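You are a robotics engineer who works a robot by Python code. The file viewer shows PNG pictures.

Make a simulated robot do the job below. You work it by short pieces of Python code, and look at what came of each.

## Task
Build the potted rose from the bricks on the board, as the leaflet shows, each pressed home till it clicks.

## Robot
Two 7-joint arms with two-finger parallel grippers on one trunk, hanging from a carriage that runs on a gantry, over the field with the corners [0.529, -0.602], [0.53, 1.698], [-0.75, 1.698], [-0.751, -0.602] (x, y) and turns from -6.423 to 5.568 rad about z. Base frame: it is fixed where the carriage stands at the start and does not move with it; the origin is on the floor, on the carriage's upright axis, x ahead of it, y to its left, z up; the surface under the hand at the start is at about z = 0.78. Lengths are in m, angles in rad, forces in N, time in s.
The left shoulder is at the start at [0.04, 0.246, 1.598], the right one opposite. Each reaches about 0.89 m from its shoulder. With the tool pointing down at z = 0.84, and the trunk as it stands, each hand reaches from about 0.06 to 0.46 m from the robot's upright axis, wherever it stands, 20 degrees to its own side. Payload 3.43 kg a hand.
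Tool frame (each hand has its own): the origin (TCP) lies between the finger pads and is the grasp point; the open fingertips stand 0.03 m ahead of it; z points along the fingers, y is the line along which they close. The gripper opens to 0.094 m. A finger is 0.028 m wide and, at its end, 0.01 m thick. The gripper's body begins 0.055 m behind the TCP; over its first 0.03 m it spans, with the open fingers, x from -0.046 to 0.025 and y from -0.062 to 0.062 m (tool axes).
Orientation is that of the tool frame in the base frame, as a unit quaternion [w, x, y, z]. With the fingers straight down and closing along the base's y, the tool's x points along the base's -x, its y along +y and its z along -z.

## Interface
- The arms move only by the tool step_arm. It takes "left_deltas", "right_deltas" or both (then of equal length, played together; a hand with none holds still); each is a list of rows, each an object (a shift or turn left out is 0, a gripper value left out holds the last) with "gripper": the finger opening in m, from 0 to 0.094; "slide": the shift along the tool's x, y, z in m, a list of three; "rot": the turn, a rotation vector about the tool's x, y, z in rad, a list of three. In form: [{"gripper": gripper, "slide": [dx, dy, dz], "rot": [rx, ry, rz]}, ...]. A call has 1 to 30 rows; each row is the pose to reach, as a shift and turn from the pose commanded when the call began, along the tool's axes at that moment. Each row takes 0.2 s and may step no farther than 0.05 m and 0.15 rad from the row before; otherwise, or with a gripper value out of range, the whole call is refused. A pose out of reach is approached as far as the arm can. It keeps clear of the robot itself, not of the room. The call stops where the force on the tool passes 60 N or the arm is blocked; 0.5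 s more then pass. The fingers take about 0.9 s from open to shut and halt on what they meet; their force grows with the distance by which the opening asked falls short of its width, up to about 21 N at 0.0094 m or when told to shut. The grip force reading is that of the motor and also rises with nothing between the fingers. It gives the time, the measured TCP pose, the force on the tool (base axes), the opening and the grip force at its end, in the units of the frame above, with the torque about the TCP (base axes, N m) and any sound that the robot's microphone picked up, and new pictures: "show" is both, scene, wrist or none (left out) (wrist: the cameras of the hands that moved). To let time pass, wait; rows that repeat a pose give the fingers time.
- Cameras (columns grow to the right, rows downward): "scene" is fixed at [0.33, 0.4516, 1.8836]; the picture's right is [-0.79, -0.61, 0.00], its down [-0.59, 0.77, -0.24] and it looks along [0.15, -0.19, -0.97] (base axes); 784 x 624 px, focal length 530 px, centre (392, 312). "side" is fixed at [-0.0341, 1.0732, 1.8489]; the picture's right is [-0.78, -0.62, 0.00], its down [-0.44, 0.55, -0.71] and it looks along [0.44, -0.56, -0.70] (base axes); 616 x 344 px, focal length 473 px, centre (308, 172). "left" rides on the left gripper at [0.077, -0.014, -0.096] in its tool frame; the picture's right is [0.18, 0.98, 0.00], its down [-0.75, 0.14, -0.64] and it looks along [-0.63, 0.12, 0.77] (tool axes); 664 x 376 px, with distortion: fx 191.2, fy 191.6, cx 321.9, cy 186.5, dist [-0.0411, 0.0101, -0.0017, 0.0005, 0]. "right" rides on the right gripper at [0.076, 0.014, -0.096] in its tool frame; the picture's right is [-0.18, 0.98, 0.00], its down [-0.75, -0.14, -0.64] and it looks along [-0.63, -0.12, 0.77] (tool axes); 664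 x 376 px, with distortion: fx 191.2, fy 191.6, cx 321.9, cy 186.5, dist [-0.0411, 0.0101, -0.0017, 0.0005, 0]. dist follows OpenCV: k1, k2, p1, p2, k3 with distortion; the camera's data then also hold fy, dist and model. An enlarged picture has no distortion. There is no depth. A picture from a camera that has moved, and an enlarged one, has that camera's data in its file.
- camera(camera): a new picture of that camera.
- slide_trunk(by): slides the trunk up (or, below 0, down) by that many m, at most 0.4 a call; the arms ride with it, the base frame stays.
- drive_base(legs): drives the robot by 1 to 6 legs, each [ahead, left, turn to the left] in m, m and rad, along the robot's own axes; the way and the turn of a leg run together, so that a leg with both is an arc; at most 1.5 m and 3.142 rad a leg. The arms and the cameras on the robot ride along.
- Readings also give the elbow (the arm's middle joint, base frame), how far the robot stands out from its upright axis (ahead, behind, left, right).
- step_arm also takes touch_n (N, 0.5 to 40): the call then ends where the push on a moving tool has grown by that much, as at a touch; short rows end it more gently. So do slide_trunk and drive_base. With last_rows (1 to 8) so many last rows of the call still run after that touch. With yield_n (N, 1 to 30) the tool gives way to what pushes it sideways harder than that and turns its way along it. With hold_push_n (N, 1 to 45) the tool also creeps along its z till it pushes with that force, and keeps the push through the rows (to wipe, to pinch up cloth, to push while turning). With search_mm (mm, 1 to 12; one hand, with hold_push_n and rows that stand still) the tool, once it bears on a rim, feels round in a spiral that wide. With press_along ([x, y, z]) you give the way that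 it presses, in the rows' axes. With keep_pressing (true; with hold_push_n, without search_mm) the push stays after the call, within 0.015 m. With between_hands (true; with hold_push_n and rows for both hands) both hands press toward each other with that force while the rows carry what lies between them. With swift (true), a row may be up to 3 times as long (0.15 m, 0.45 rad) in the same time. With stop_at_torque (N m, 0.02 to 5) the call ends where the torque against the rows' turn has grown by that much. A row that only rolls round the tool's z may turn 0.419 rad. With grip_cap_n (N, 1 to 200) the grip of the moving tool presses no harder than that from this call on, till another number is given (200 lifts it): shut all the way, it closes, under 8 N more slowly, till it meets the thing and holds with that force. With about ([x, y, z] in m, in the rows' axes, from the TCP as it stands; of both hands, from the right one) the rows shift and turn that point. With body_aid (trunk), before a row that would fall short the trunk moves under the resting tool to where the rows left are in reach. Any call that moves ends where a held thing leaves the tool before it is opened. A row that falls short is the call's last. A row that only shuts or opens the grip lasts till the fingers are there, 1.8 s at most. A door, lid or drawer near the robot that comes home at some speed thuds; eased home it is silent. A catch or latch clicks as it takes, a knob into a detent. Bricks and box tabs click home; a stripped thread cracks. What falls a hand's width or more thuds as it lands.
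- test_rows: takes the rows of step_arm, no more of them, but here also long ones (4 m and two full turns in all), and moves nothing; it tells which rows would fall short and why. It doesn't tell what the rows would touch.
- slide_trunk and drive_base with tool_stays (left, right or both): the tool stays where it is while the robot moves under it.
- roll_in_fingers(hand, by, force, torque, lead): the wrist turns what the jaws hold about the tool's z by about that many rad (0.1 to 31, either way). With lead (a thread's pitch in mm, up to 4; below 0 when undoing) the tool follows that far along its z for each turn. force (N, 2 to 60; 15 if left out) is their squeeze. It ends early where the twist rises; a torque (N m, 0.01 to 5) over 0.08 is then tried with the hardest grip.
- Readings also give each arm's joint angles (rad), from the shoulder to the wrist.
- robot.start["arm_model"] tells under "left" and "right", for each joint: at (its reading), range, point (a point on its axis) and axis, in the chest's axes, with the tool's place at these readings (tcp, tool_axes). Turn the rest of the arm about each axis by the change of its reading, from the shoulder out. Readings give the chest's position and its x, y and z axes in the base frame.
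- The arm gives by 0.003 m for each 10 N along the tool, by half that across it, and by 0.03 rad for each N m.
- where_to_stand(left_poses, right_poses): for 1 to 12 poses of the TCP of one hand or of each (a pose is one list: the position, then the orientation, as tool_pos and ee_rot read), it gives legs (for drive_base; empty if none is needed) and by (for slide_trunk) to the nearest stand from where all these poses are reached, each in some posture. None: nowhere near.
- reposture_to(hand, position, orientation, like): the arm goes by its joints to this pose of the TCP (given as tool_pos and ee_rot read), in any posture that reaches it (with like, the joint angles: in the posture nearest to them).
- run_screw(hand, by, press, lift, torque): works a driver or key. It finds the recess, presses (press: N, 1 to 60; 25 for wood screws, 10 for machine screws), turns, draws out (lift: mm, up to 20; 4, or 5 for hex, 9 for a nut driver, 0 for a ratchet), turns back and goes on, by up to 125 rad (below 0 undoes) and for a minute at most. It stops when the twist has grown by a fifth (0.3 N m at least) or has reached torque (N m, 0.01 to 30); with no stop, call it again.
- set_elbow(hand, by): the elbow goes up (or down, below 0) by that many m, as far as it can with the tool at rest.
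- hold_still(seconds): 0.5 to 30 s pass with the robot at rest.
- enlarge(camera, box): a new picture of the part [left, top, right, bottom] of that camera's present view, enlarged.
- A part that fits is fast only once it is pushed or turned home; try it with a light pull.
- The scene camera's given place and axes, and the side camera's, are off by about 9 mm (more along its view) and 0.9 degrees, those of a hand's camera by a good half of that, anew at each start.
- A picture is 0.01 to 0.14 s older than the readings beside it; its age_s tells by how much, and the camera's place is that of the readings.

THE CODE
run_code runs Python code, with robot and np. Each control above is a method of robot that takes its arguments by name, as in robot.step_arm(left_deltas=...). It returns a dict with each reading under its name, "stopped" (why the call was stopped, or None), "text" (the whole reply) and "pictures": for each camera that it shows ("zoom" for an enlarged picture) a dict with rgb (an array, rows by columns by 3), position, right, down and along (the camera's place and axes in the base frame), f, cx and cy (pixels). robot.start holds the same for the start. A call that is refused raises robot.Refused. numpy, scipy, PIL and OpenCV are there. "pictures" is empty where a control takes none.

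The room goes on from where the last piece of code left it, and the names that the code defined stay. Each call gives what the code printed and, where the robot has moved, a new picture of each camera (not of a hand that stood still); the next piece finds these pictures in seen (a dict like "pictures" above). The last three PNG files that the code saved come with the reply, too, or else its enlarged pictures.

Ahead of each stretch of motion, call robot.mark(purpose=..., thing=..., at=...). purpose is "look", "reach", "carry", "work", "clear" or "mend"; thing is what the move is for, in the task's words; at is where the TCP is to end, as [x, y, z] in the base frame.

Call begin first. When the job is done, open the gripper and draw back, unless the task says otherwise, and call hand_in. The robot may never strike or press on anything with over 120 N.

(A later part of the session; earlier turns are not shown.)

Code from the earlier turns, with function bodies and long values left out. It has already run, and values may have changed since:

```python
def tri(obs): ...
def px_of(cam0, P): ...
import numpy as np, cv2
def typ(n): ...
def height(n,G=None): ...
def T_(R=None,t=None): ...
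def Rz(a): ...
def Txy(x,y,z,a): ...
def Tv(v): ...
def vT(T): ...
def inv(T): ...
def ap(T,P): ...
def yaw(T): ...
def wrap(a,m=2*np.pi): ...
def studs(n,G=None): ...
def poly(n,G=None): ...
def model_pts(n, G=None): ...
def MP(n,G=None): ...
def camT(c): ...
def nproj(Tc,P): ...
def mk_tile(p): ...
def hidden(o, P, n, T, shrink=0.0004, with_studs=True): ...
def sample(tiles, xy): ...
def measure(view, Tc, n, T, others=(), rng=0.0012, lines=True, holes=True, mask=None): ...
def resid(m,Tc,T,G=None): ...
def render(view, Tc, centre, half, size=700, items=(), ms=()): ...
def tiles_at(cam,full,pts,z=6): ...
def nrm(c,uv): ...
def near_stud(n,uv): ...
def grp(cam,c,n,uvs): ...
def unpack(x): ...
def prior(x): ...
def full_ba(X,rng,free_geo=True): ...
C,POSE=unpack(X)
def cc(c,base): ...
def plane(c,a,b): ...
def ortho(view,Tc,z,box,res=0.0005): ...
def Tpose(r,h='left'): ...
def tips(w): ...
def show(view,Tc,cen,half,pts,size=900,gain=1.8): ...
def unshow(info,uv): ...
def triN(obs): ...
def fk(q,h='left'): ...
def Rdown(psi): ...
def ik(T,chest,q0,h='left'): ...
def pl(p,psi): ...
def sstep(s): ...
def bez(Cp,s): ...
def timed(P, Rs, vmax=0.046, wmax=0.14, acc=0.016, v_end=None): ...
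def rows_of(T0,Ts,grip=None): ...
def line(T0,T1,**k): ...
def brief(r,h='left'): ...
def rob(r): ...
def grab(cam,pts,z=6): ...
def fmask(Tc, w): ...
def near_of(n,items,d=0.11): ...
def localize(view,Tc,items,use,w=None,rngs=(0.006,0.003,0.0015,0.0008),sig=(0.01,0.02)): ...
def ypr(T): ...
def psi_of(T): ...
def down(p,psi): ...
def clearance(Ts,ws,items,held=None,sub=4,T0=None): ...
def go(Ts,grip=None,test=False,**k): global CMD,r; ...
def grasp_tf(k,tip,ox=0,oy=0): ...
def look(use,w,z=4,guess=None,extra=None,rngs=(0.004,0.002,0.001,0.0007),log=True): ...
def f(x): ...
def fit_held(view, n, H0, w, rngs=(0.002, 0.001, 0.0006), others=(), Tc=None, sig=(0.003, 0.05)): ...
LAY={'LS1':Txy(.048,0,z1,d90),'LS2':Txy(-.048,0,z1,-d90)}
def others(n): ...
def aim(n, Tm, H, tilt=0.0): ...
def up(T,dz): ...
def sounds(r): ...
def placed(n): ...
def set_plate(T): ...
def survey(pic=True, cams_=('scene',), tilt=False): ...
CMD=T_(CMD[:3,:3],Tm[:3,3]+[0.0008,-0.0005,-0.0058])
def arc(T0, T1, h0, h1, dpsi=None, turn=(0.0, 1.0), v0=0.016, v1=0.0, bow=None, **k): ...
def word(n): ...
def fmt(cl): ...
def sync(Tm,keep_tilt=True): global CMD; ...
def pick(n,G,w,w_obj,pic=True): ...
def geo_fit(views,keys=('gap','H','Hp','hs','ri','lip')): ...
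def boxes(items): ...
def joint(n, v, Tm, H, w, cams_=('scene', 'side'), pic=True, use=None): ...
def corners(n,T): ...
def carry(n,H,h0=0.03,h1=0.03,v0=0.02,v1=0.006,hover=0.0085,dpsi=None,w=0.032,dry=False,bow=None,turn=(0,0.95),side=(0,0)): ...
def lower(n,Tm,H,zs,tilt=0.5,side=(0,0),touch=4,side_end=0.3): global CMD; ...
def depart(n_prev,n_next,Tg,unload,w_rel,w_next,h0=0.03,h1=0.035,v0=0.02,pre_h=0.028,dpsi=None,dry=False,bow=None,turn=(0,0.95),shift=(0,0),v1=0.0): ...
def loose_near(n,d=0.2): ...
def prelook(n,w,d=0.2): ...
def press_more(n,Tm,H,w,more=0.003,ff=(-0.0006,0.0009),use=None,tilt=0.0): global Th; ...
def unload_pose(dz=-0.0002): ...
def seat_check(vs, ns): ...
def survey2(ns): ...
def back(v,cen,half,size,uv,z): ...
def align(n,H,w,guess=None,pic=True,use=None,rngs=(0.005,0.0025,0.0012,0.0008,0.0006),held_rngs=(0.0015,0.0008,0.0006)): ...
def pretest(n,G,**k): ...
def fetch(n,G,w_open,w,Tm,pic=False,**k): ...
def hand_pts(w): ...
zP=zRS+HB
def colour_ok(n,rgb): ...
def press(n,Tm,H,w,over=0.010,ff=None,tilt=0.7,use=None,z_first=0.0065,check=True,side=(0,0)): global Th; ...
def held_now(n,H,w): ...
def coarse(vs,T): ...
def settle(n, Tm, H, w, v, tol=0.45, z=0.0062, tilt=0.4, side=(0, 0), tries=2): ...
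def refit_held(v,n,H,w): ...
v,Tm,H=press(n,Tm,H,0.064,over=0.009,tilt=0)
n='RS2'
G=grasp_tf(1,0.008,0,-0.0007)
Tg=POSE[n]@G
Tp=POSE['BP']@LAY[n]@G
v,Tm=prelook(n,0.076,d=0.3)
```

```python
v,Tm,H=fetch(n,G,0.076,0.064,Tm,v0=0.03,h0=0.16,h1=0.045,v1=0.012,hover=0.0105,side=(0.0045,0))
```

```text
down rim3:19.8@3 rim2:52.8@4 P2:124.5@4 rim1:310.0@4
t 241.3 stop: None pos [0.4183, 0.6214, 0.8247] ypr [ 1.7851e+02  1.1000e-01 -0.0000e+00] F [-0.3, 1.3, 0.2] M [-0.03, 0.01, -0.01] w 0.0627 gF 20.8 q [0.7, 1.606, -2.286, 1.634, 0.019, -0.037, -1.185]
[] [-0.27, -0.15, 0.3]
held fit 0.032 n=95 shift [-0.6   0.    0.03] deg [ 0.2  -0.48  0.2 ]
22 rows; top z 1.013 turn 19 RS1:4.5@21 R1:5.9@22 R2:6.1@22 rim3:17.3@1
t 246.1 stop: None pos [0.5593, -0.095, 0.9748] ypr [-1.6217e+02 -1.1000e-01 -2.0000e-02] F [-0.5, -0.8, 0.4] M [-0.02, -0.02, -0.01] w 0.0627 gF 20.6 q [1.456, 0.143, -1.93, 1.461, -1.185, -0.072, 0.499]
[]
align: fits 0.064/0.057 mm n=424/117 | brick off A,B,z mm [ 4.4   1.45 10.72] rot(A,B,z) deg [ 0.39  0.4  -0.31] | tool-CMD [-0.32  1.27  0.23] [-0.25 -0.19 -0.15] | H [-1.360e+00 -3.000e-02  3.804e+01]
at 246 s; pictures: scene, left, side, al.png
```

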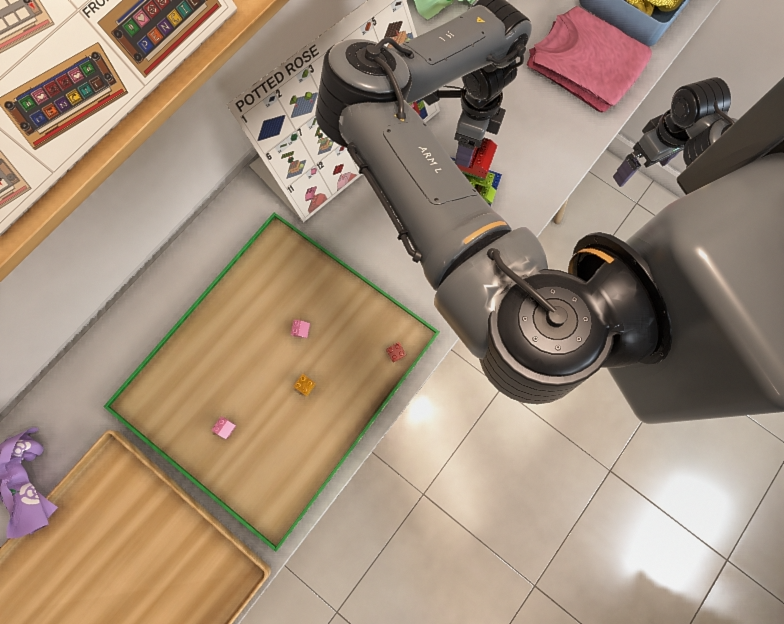

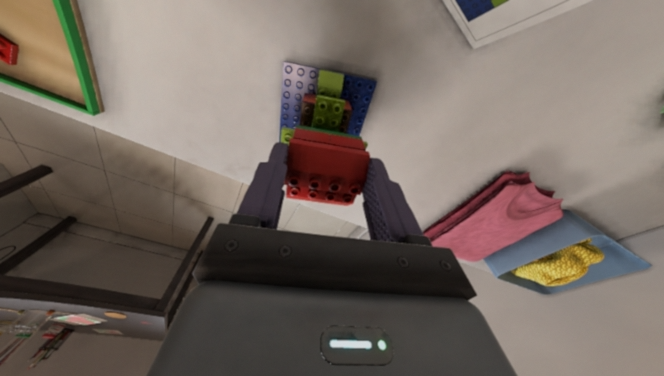

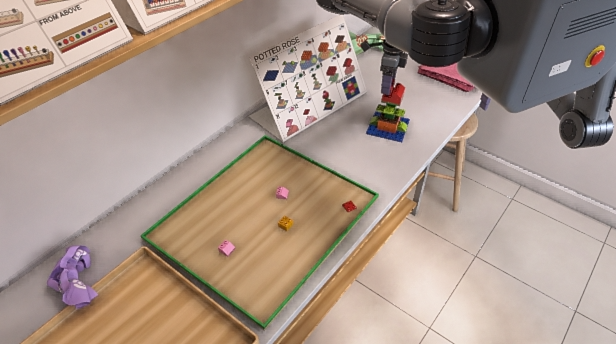

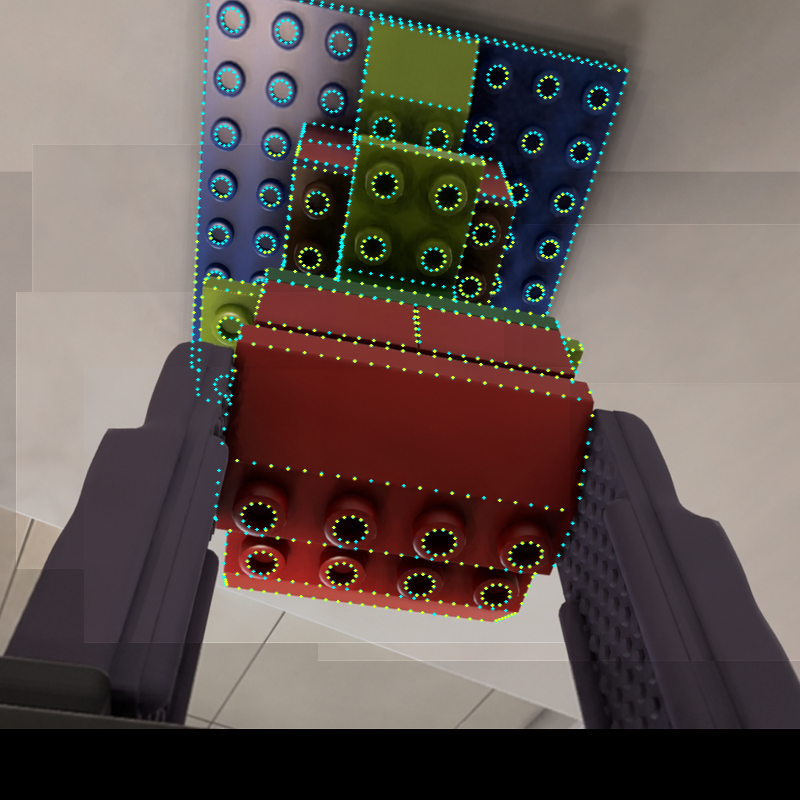

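```python
v,Tm,H=settle(n,Tm,H,0.064,v,tilt=0,side=(0.0015,0))
assert np.hypot(*v['off'][:2])<0.9
v,Tm,H=press(n,Tm,H,0.064,over=0.009,tilt=0)
```

```text
t 246.7 stop: None pos [0.5563, -0.0959, 0.9706] ypr [-1.617e+02 -1.100e-01 -2.000e-02] F [0.2, -0.8, 0.1] M [0.02, -0.02, 0.0] w 0.0627 gF 21.0 q [1.445, 0.134, -1.93, 1.456, -1.183, -0.08, 0.513]
[]
align: fits 0.060/0.055 mm n=417/107 | brick off A,B,z mm [0.31 0.71 6.83] rot(A,B,z) deg [0.7  0.47 0.12] | tool-CMD [-0.26  1.95  0.8 ] [ 0.03 -0.19 -0.12] | H [-1.32 -0.14 37.99]
t 247.3 stop: None pos [0.555, -0.0981, 0.9697] ypr [-1.617e+02  2.000e-02 -1.100e-01] F [-0.1, 0.7, -0.5] M [-0.02, -0.01, 0.0] w 0.0627 gF 20.9 q [1.443, 0.129, -1.932, 1.449, -1.182, -0.08, 0.51]
[]
align: fits 0.062/0.046 mm n=398/110 | brick off A,B,z mm [-0.26 -0.47  5.26] rot(A,B,z) deg [ 0.68  0.5  -0.1 ] | tool-CMD [-0.28  1.5   0.01] [-0.07 -0.19 -0.14] | H [-1.42 -0.08 38.14]
t 249.2 stop: None pos [0.5558, -0.0968, 0.9645] ypr [-1.617e+02  8.000e-02  2.400e-01] F [-0.8, 0.1, 19.9] M [0.03, 0.01, -0.05] w 0.0627 gF 20.8 q [1.431, 0.133, -1.936, 1.45, -1.171, -0.094, 0.504]
['heard: click'] mean F [-0.02, -0.57, 20.18]
align: fits 0.052/0.063 mm n=456/111 | brick off A,B,z mm [0.06 0.34 0.45] rot(A,B,z) deg [ 0.75  0.46 -0.37] | tool-CMD [ 1.47 -1.4   9.1 ] [-0.36  0.15  0.17] | H [-1.36 -0.28 37.76]
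at 249 s; pictures: scene, left, side, al.png
```

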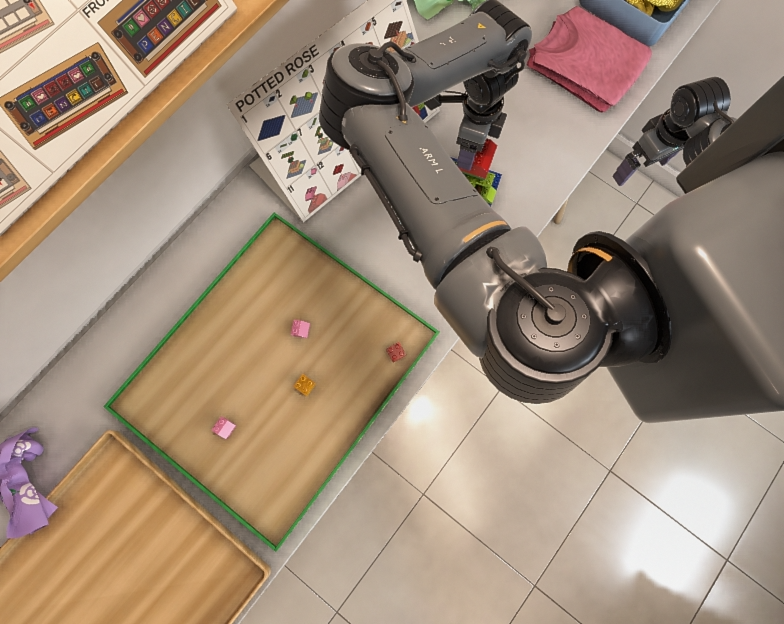

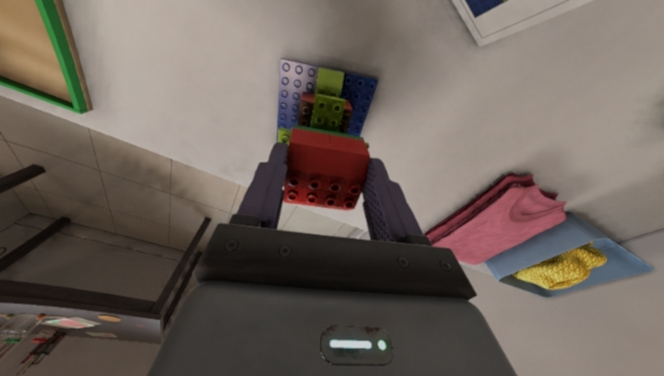

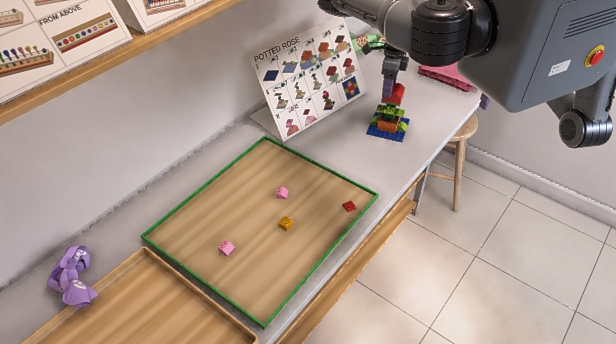

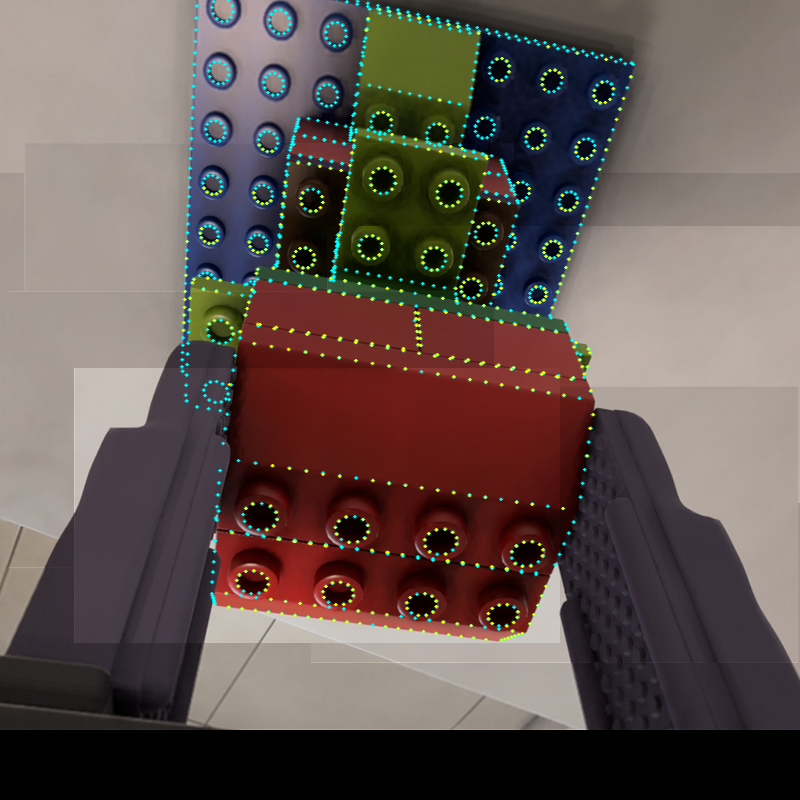

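```python
placed('RS2')
Lfar=Txy(0,-0.016,zP,0); Lnear=Txy(0,0.016,zP,np.pi)
for p in ['P1','P2']:
    for k,L in [(-1,Lfar),(1,Lnear)]:
        G=grasp_tf(k,0.009); Tg=POSE[p]@G; Tp=POSE['BP']@L@G
        print('==',p,k,'grasp psi %.1f place psi %.1f'%(np.degrees(psi_of(Tg)),np.degrees(psi_of(Tp))))
        Ts=arc(unload_pose(0),up(Tg,0.028),0.025,0.09,v0=0.024,turn=(0,0.95))
        Ts2=arc(Tg,up(Tp,0.0105),0.16,0.045,v0=0.03,v1=0.012,turn=(0,0.95))
        seq=Ts[2::3]+[up(Tg,0.028),Tg]+Ts2[2::3]+[up(Tp,0.0105),up(Tp,-0.009)]
        print(len(Ts),len(Ts2),len(seq),robot.test_rows(left_deltas=rows_of(CMD,seq))['text'])
```

```text
== P1 -1 grasp psi -150.5 place psi -72.2
15 17 14 every row is in reach
== P1 1 grasp psi 29.5 place psi -72.2
25 18 18 left hand would fall short: row 8, 9, 10, 11, 12 (row 8: joint 3, 7 at its end (1 is at the shoulder); short by 0.05 m and 0.157 rad; another posture of the arm reaches the last pose; with body_aid the robot looks for a place from which the rows are in reach)
== P2 -1 grasp psi -174.3 place psi -72.2
20 22 17 every row is in reach
== P2 1 grasp psi 5.7 place psi -72.2
26 21 19 every row is in reach
at 249 s; pictures: scene, side
```

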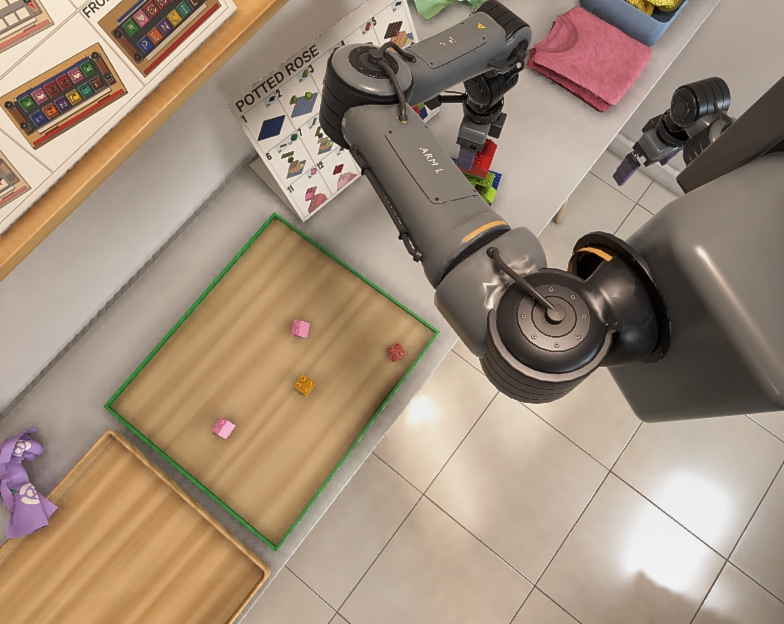

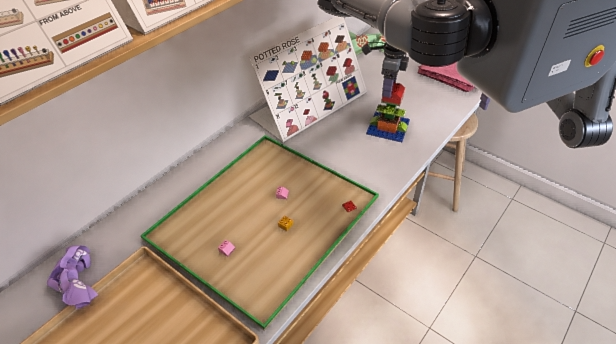

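```python
LAY['P1']=Lfar; LAY['P2']=Lnear
n='P1'; G=grasp_tf(-1,0.008); Tg=POSE[n]@G
depart('RS2',n,Tg,unload_pose(0.0001),0.076,0.046,pre_h=0.028,h1=0.09,v0=0.026,h0=0.025)
survey2(['RS2'])
v,Tm=prelook(n,0.046,d=0.3)
```

```text
15 rows; top z 0.998 turn 11 RS2:4.3@1 RS1:5.3@1 R2:8.7@1 R1:11.7@1 | at grasp Y:52.3@1 rim0:117.9@1 rim1:150.8@1 RP:160.3@1
t 250.1 stop: None pos [0.5558, -0.0969, 0.9647] ypr [-1.617e+02 -8.000e-02 -2.400e-01] F [0.5, -0.3, -0.1] M [0.0, -0.01, 0.01] w 0.0766 gF 0.1 q [1.433, 0.127, -1.934, 1.438, -1.178, -0.082, 0.499]
[]
t 253.5 stop: None pos [0.6206, 0.3769, 0.8529] ypr [-1.5082e+02 -2.5000e-01  5.0000e-02] F [0.5, 0.7, -0.6] M [0.02, -0.01, 0.0] w 0.0455 gF 0.1 q [1.236, 1.267, -2.14, 1.703, -0.693, -0.197, -0.253]
[] elbow [0.515, 0.5299, 1.3396]
survey: fit 0.097 n=968; plate moved mm [-0.41  0.2 ] deg 0.23 now [ 0.5397 -0.0983] 18.04
  seat RS2 [('scene', 126), ('side', 103)] [ 0.04 -0.12 -0.02] [ 0.19  0.4  -0.02]
look: med 0.033 mm, 2 bricks tool [0.6199 0.3813 0.8544] [-150.84   -0.29    0.  ] minus CMD mm [ 0.25  1.43 -0.17] yaw -0.31 minus read [-0.7  4.4  1.5]
at 254 s; pictures: scene, left, side, sv.png, t.png
```

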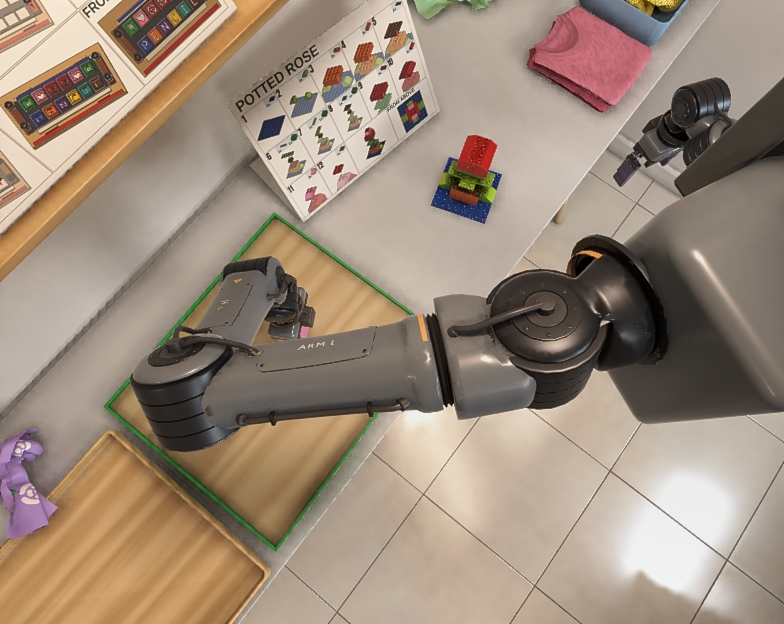

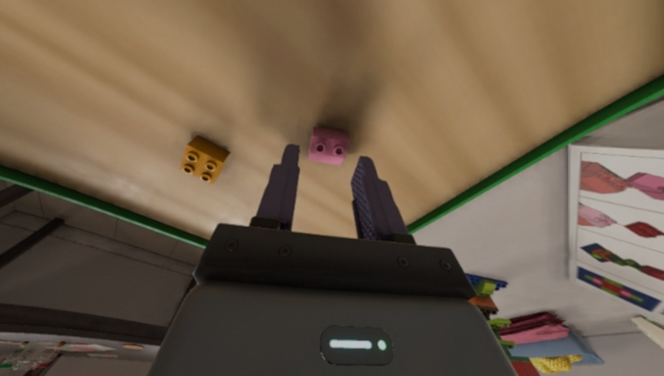

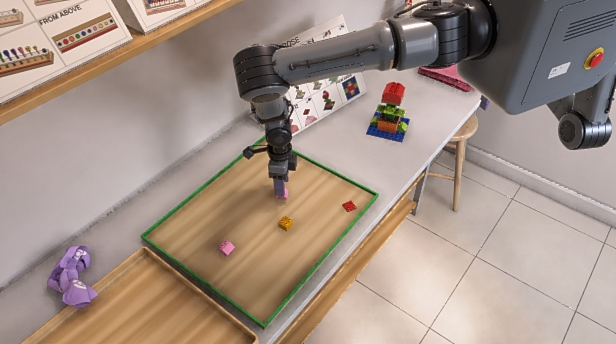

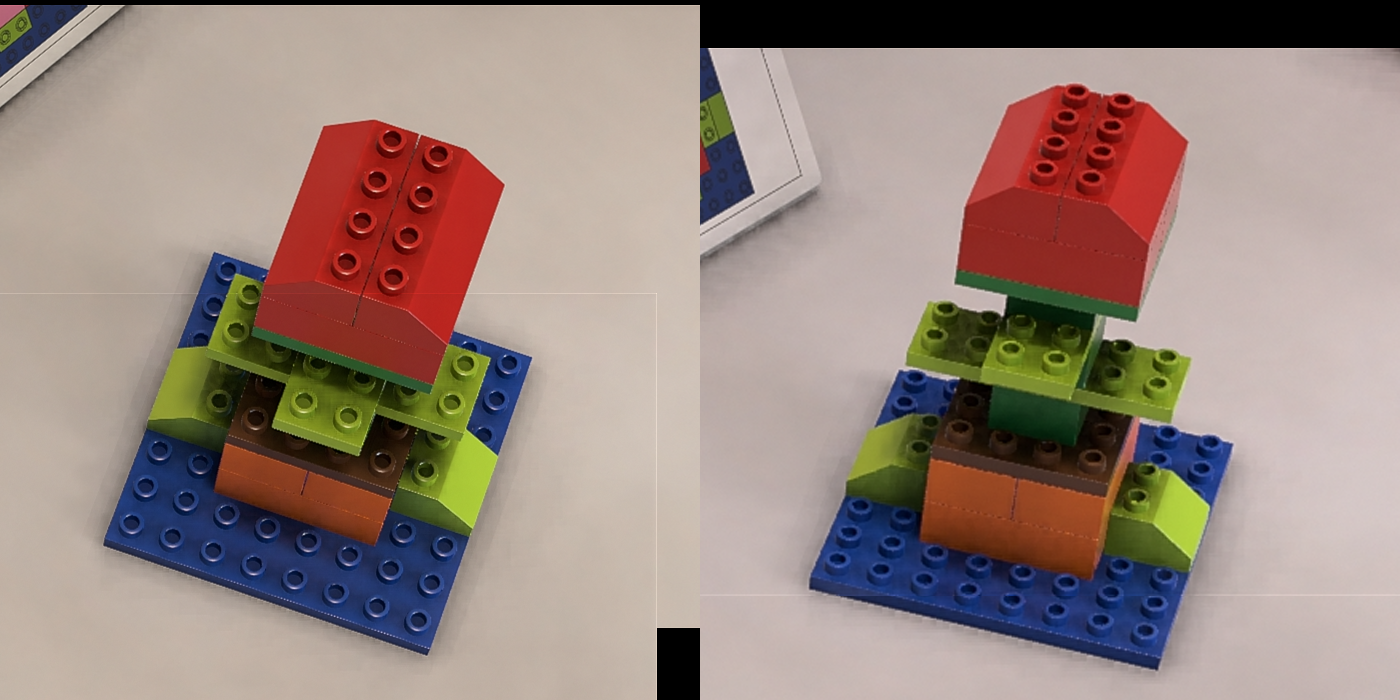

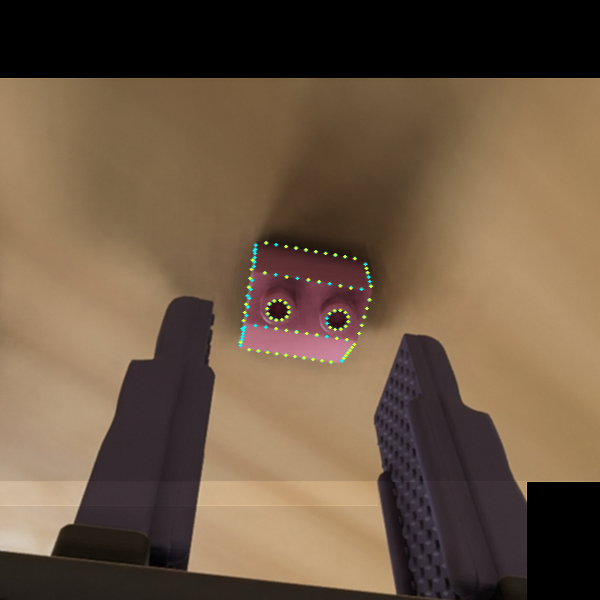

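```python
G=grasp_tf(-1,0.007)
v,Tm,H=fetch(n,G,0.046,0.032,Tm,v0=0.03,h0=0.17,h1=0.045,v1=0.012,hover=0.0105)
```

```text
down Y:52.3@4 rim0:117.2@4 rim1:150.1@4 RP:159.7@4
t 255.7 stop: None pos [0.6181, 0.3761, 0.8232] ypr [-1.502e+02  8.000e-02  1.400e-01] F [0.4, 0.6, 0.1] M [0.0, -0.03, 0.0] w 0.0308 gF 20.7 q [1.162, 1.203, -2.143, 1.628, -0.62, -0.19, -0.243]
[] [-0.07, -0.11, -0.18]
held fit 0.037 n=68 shift [-0.08 -0.02  0.15] deg [0.06 0.07 0.01]
17 rows; top z 1.029 turn 79 RS2:6.1@17 RS1:6.1@17 R1:25.3@17 R2:25.5@17
t 259.6 stop: None pos [0.5461, -0.1168, 0.9933] ypr [-71.93   0.23   0.12] F [0.5, 0.3, 0.4] M [-0.01, 0.0, 0.02] w 0.0308 gF 21.4 q [1.478, 0.082, -1.897, 1.438, -1.23, -0.047, 2.115]
[]
align: fits 0.069/0.030 mm n=306/61 | brick off A,B,z mm [ 1.3   0.25 10.91] rot(A,B,z) deg [-0.06  0.05  0.06] | tool-CMD [1.15 0.69 0.47] [ 0.04  0.09 -0.03] | H [-0.19 -0.   37.21]
at 260 s; pictures: scene, left, side, al.png
```

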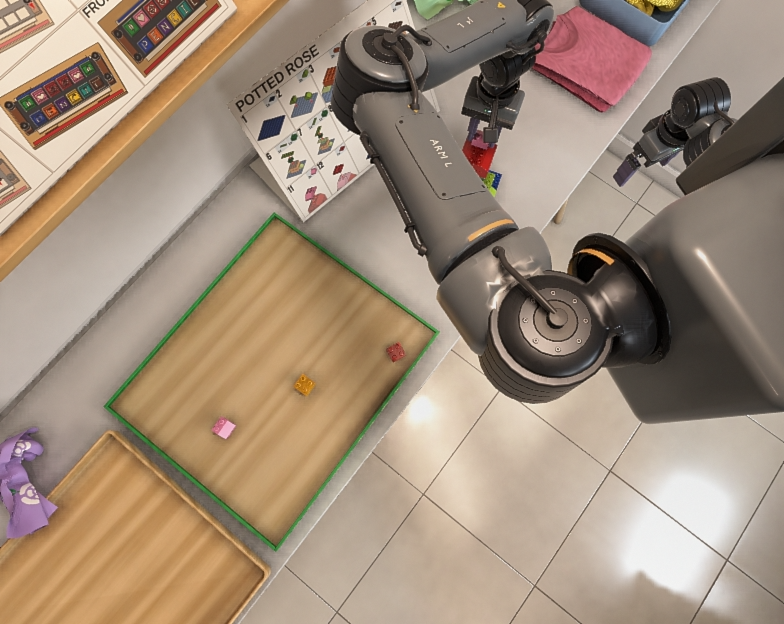

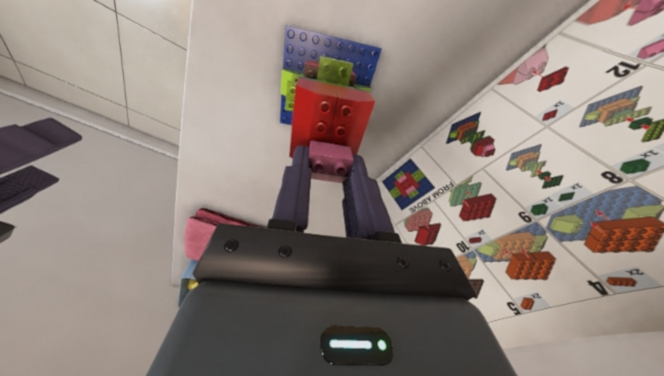

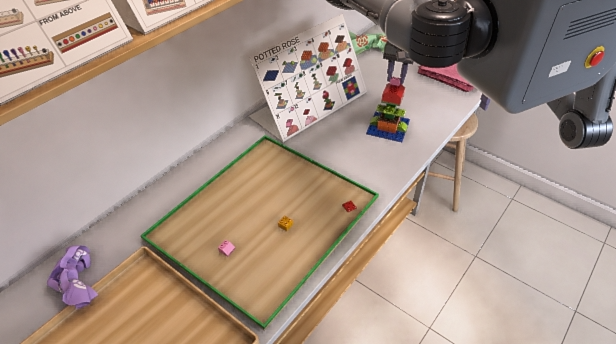

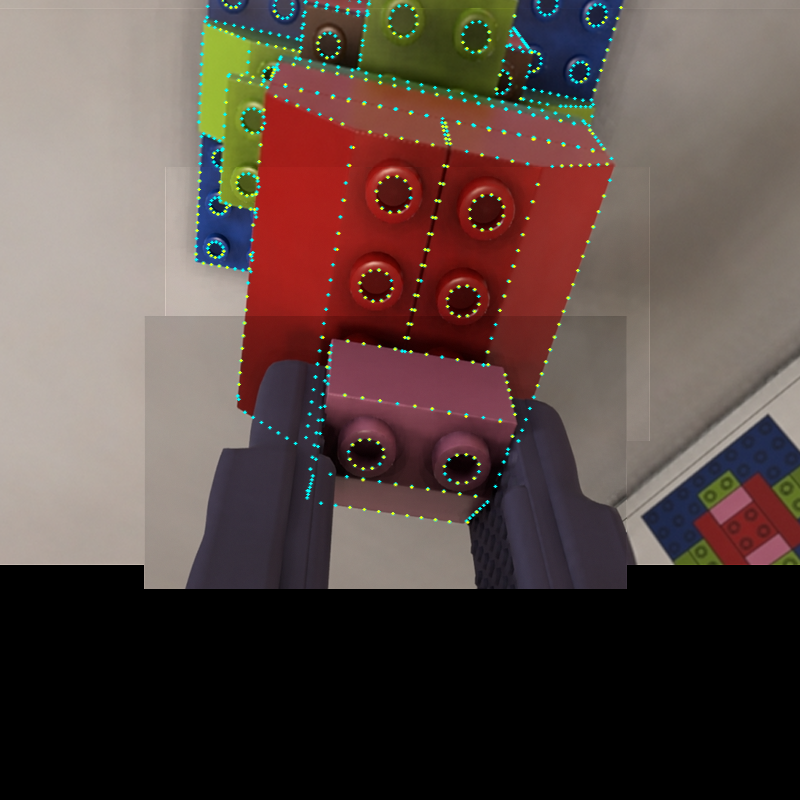

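```python
v,Tm,H=settle(n,Tm,H,0.032,v,tilt=0)
assert np.hypot(*v['off'][:2])<0.9
v,Tm,H=press(n,Tm,H,0.032,over=0.009,tilt=0)
```

```text
t 260.4 stop: None pos [0.5452, -0.1187, 0.9896] ypr [-71.93   0.23   0.12] F [0.3, 0.7, 0.4] M [0.0, 0.03, 0.0] w 0.0308 gF 20.9 q [1.47, 0.075, -1.901, 1.429, -1.225, -0.052, 2.114]
[]
align: fits 0.065/0.037 mm n=299/70 | brick off A,B,z mm [-0.22 -0.36  6.86] rot(A,B,z) deg [-0.06  0.08  0.05] | tool-CMD [1.01 0.3  1.16] [0.07 0.09 0.02] | H [-2.200e-01 -1.000e-02  3.725e+01]
t 262.2 stop: None pos [0.5445, -0.1179, 0.9813] ypr [-7.193e+01 -9.000e-02  7.000e-02] F [0.7, -0.9, 20.8] M [0.13, 0.03, -0.05] w 0.0308 gF 21.4 q [1.456, 0.077, -1.906, 1.426, -1.216, -0.065, 2.108]
['heard: click'] mean F [0.49, -0.63, 20.19]
align: fits 0.057/0.038 mm n=333/68 | brick off A,B,z mm [-0.01 -0.1  -0.03] rot(A,B,z) deg [-0.23 -0.03  0.04] | tool-CMD [ 2.98 -2.79 10.29] [ 0.09 -0.11  0.01] | H [-0.27  0.07 37.41]
at 262 s; pictures: scene, left, side, al.png
```

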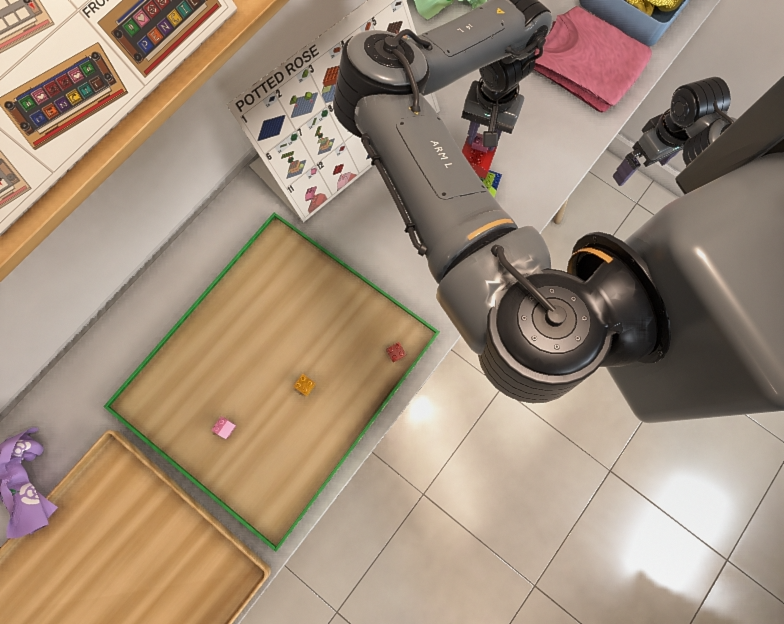

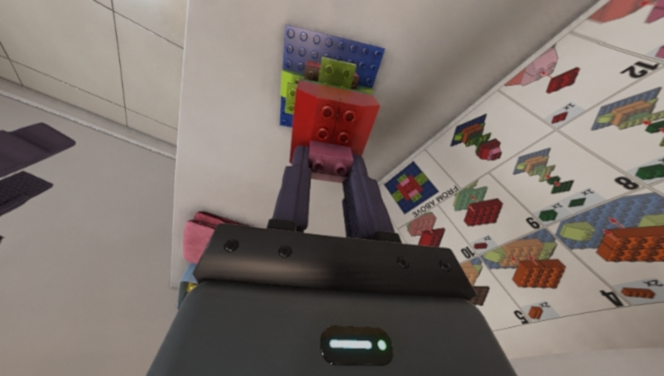

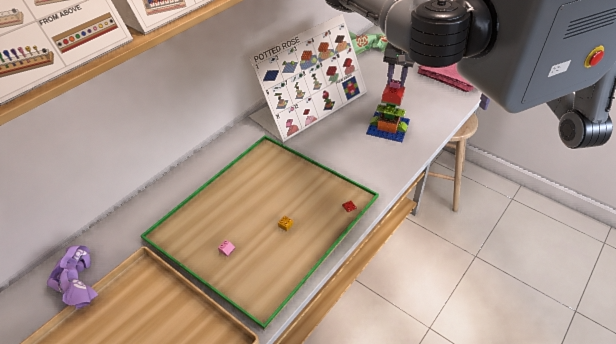

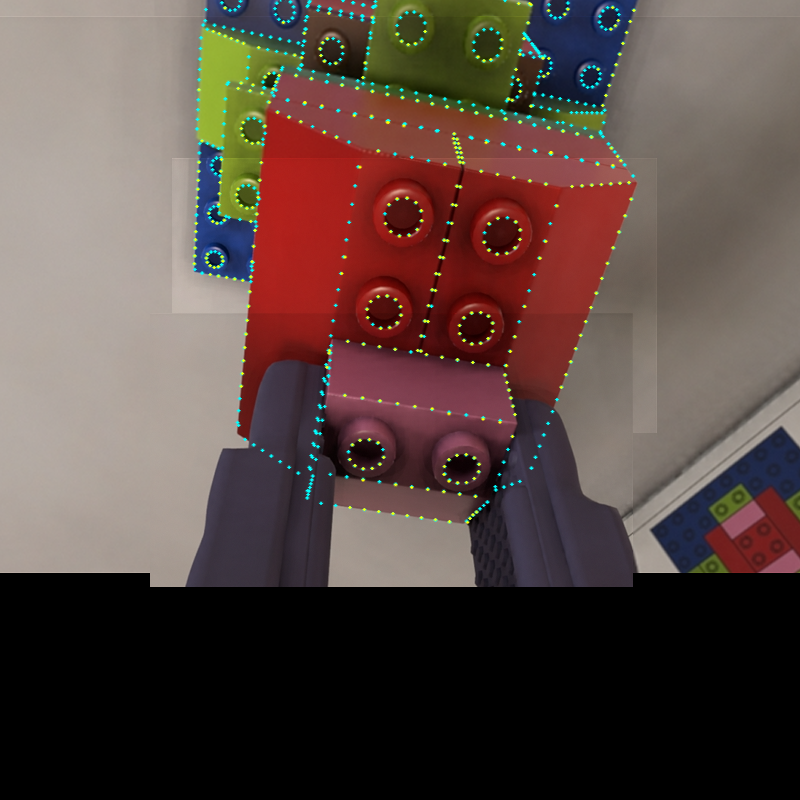

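```python
placed('P1'); n='P2'; G=grasp_tf(1,0.007,0,-0.0007); Tg=POSE[n]@G
print((inv(POSE['BP'])@POSE['BP']@LAY[n]@G)[:3,3], np.degrees(psi_of(Tg)))
Ts=depart('P1',n,Tg,unload_pose(0.0001),0.046,0.046,pre_h=0.028,h1=0.09,v0=0.026,h0=0.025,dry=True)
print(np.round([T[:3,3] for T in Ts],3))
```

```text
[-2.03245713e-19  1.67000000e-02  2.03400000e-01] 5.715876377122697
21 rows; top z 1.015 turn 78 P1:6.0@1 RS2:8.0@1 RS1:8.0@1 P2:14.1@21 | at grasp rim2:69.0@1 Y:114.3@1 rim3:158.4@1 rim1:178.9@1
every row is in reach
[[ 0.544 -0.114  0.993]
 [ 0.544 -0.109  1.014]
 [ 0.547 -0.07   1.015]
 [ 0.551 -0.026  1.012]
 [ 0.555  0.018  1.008]
 [ 0.559  0.061  1.003]
 [ 0.562  0.105  0.998]
 [ 0.566  0.149  0.992]
 [ 0.57   0.193  0.986]
 [ 0.574  0.236  0.979]
 [ 0.577  0.28   0.973]
 [ 0.581  0.323  0.965]
 [ 0.585  0.367  0.957]
 [ 0.588  0.41   0.949]
 [ 0.592  0.453  0.939]
 [ 0.596  0.496  0.929]
 [ 0.599  0.538  0.917]
 [ 0.603  0.58   0.902]
 [ 0.606  0.613  0.883]
 [ 0.607  0.625  0.863]
 [ 0.607  0.625  0.854]]
at 262 s; pictures: scene, side
```

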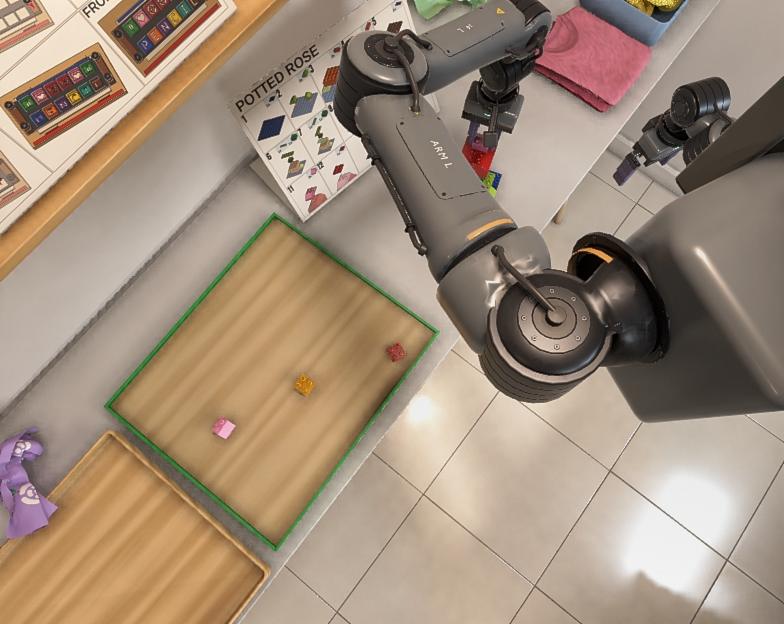

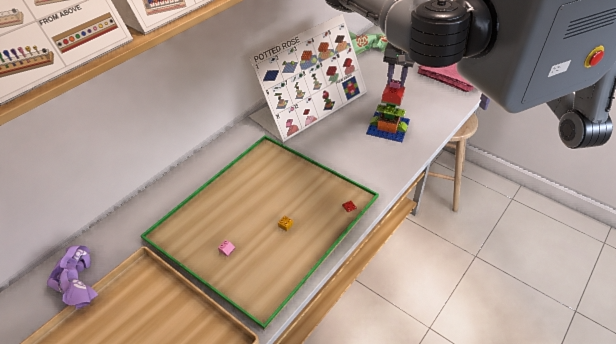

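```python
depart('P1',n,Tg,unload_pose(0.0001),0.046,0.046,pre_h=0.028,h1=0.09,v0=0.026,h0=0.025)
survey2(['P1'])
v,Tm=prelook(n,0.046,d=0.3)
```

```text
21 rows; top z 1.015 turn 78 P1:6.0@1 RS2:8.0@1 RS1:8.0@1 P2:14.1@21 | at grasp rim2:69.0@1 Y:114.3@1 rim3:158.4@1 rim1:178.9@1
t 263.1 stop: None pos [0.5449, -0.1183, 0.9801] ypr [-7.193e+01 -9.000e-02  7.000e-02] F [-0.2, 0.1, -0.1] M [0.03, -0.01, 0.04] w 0.0456 gF 0.1 q [1.456, 0.075, -1.904, 1.421, -1.216, -0.066, 2.105]
[]
t 267.7 stop: None pos [0.6035, 0.622, 0.8522] ypr [ 6.07  0.01 -0.11] F [0.0, 0.2, 0.4] M [0.0, -0.02, -0.01] w 0.0456 gF 0.1 q [1.119, 1.511, -2.225, 1.325, -0.475, 0.197, 2.054]
[] elbow [0.449, 0.583, 1.3586]
survey: fit 0.089 n=1012; plate moved mm [-0.14  0.04] deg 0.00 now [ 0.5396 -0.0982] 18.04
  seat P1 [('scene', 80), ('side', 65)] [ 0.05 -0.22  0.1 ] [-0.16  0.23  0.11]
look: med 0.057 mm, 1 bricks tool [0.6035 0.6248 0.8545] [ 5.98  0.12 -0.42] minus CMD mm [-3.45 -0.72  0.9 ] yaw 0.26 minus read [-0.   2.8  2.3]
at 268 s; pictures: scene, left, side, sv.png, t.png
```

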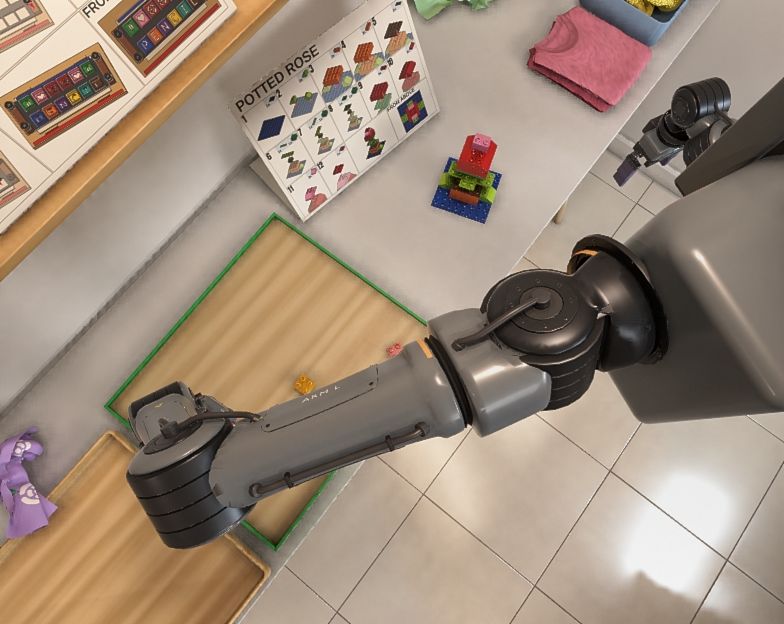

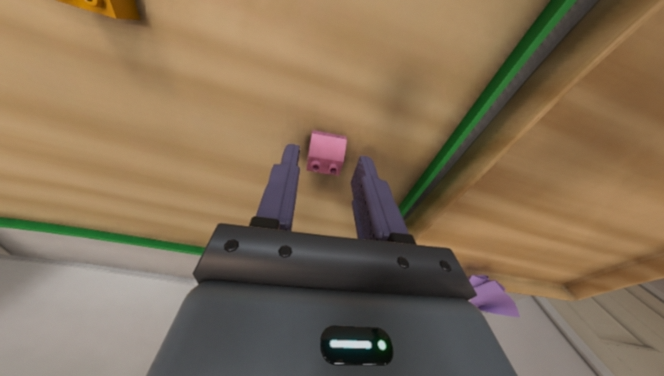

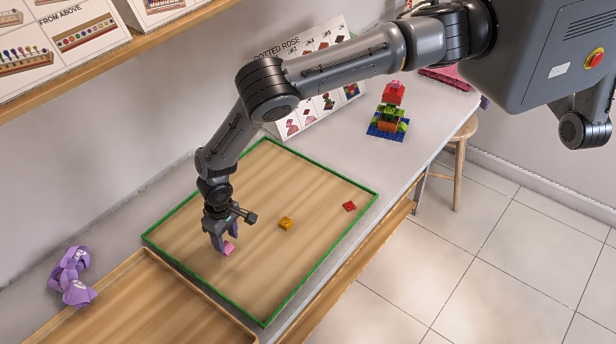

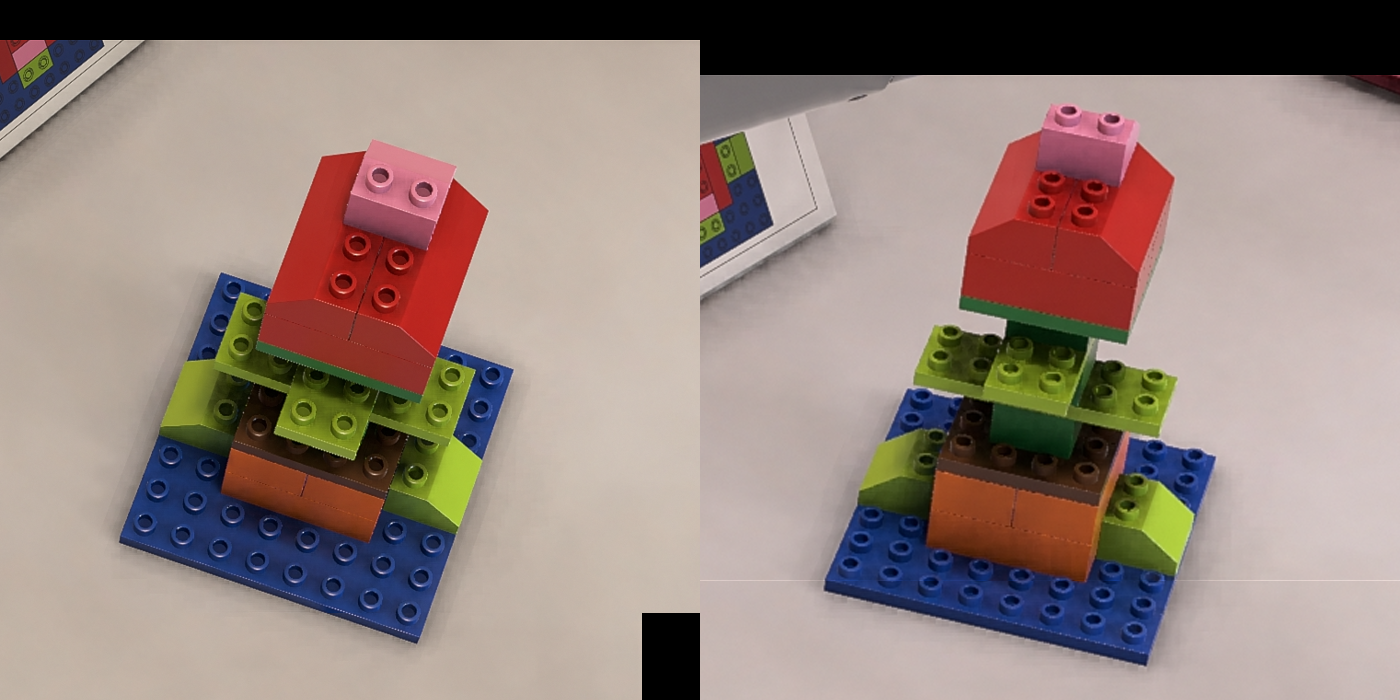

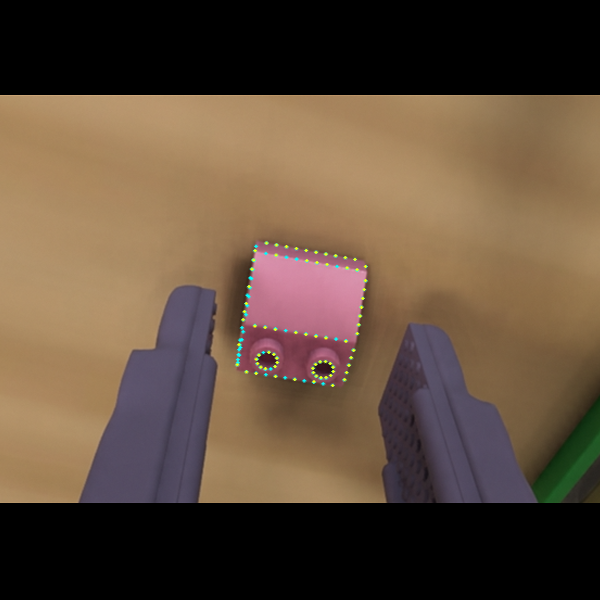

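```python
v,Tm,H=fetch(n,G,0.046,0.032,Tm,v0=0.03,h0=0.17,h1=0.04,v1=0.012,hover=0.0105,side=(0,0.0045))
```

```text
down rim2:69.0@4 Y:114.2@3 rim3:158.4@4 rim1:178.9@4
t 269.8 stop: None pos [0.6089, 0.6224, 0.8212] ypr [ 5.73  0.12 -0.11] F [0.6, 0.3, 0.8] M [-0.01, 0.03, 0.02] w 0.031 gF 20.7 q [1.021, 1.412, -2.246, 1.229, -0.36, 0.241, 2.122]
[] [0.17, 0.08, -0.01]
held fit 0.017 n=54 shift [ 0.24  0.09 -0.3 ] deg [-0.22 -0.38  0.03]
22 rows; top z 1.026 turn -78 P1:4.5@21 RS1:6.0@22 RS2:6.1@22 R2:25.2@22
t 274.6 stop: None pos [0.5356, -0.0814, 0.991] ypr [-71.7   -0.2   -0.28] F [0.1, -0.4, 0.1] M [0.02, 0.01, 0.0] w 0.0309 gF 20.6 q [1.489, 0.182, -1.911, 1.611, -1.215, -0.094, 2.182]
[]
align: fits 0.057/0.050 mm n=497/54 | brick off A,B,z mm [ 1.55  5.06 10.89] rot(A,B,z) deg [-0.55  0.17  0.35] | tool-CMD [1.58 1.02 0.01] [ 0.18 -0.22 -0.3 ] | H [-0.24  0.   36.32]
at 275 s; pictures: scene, left, side, al.png
```

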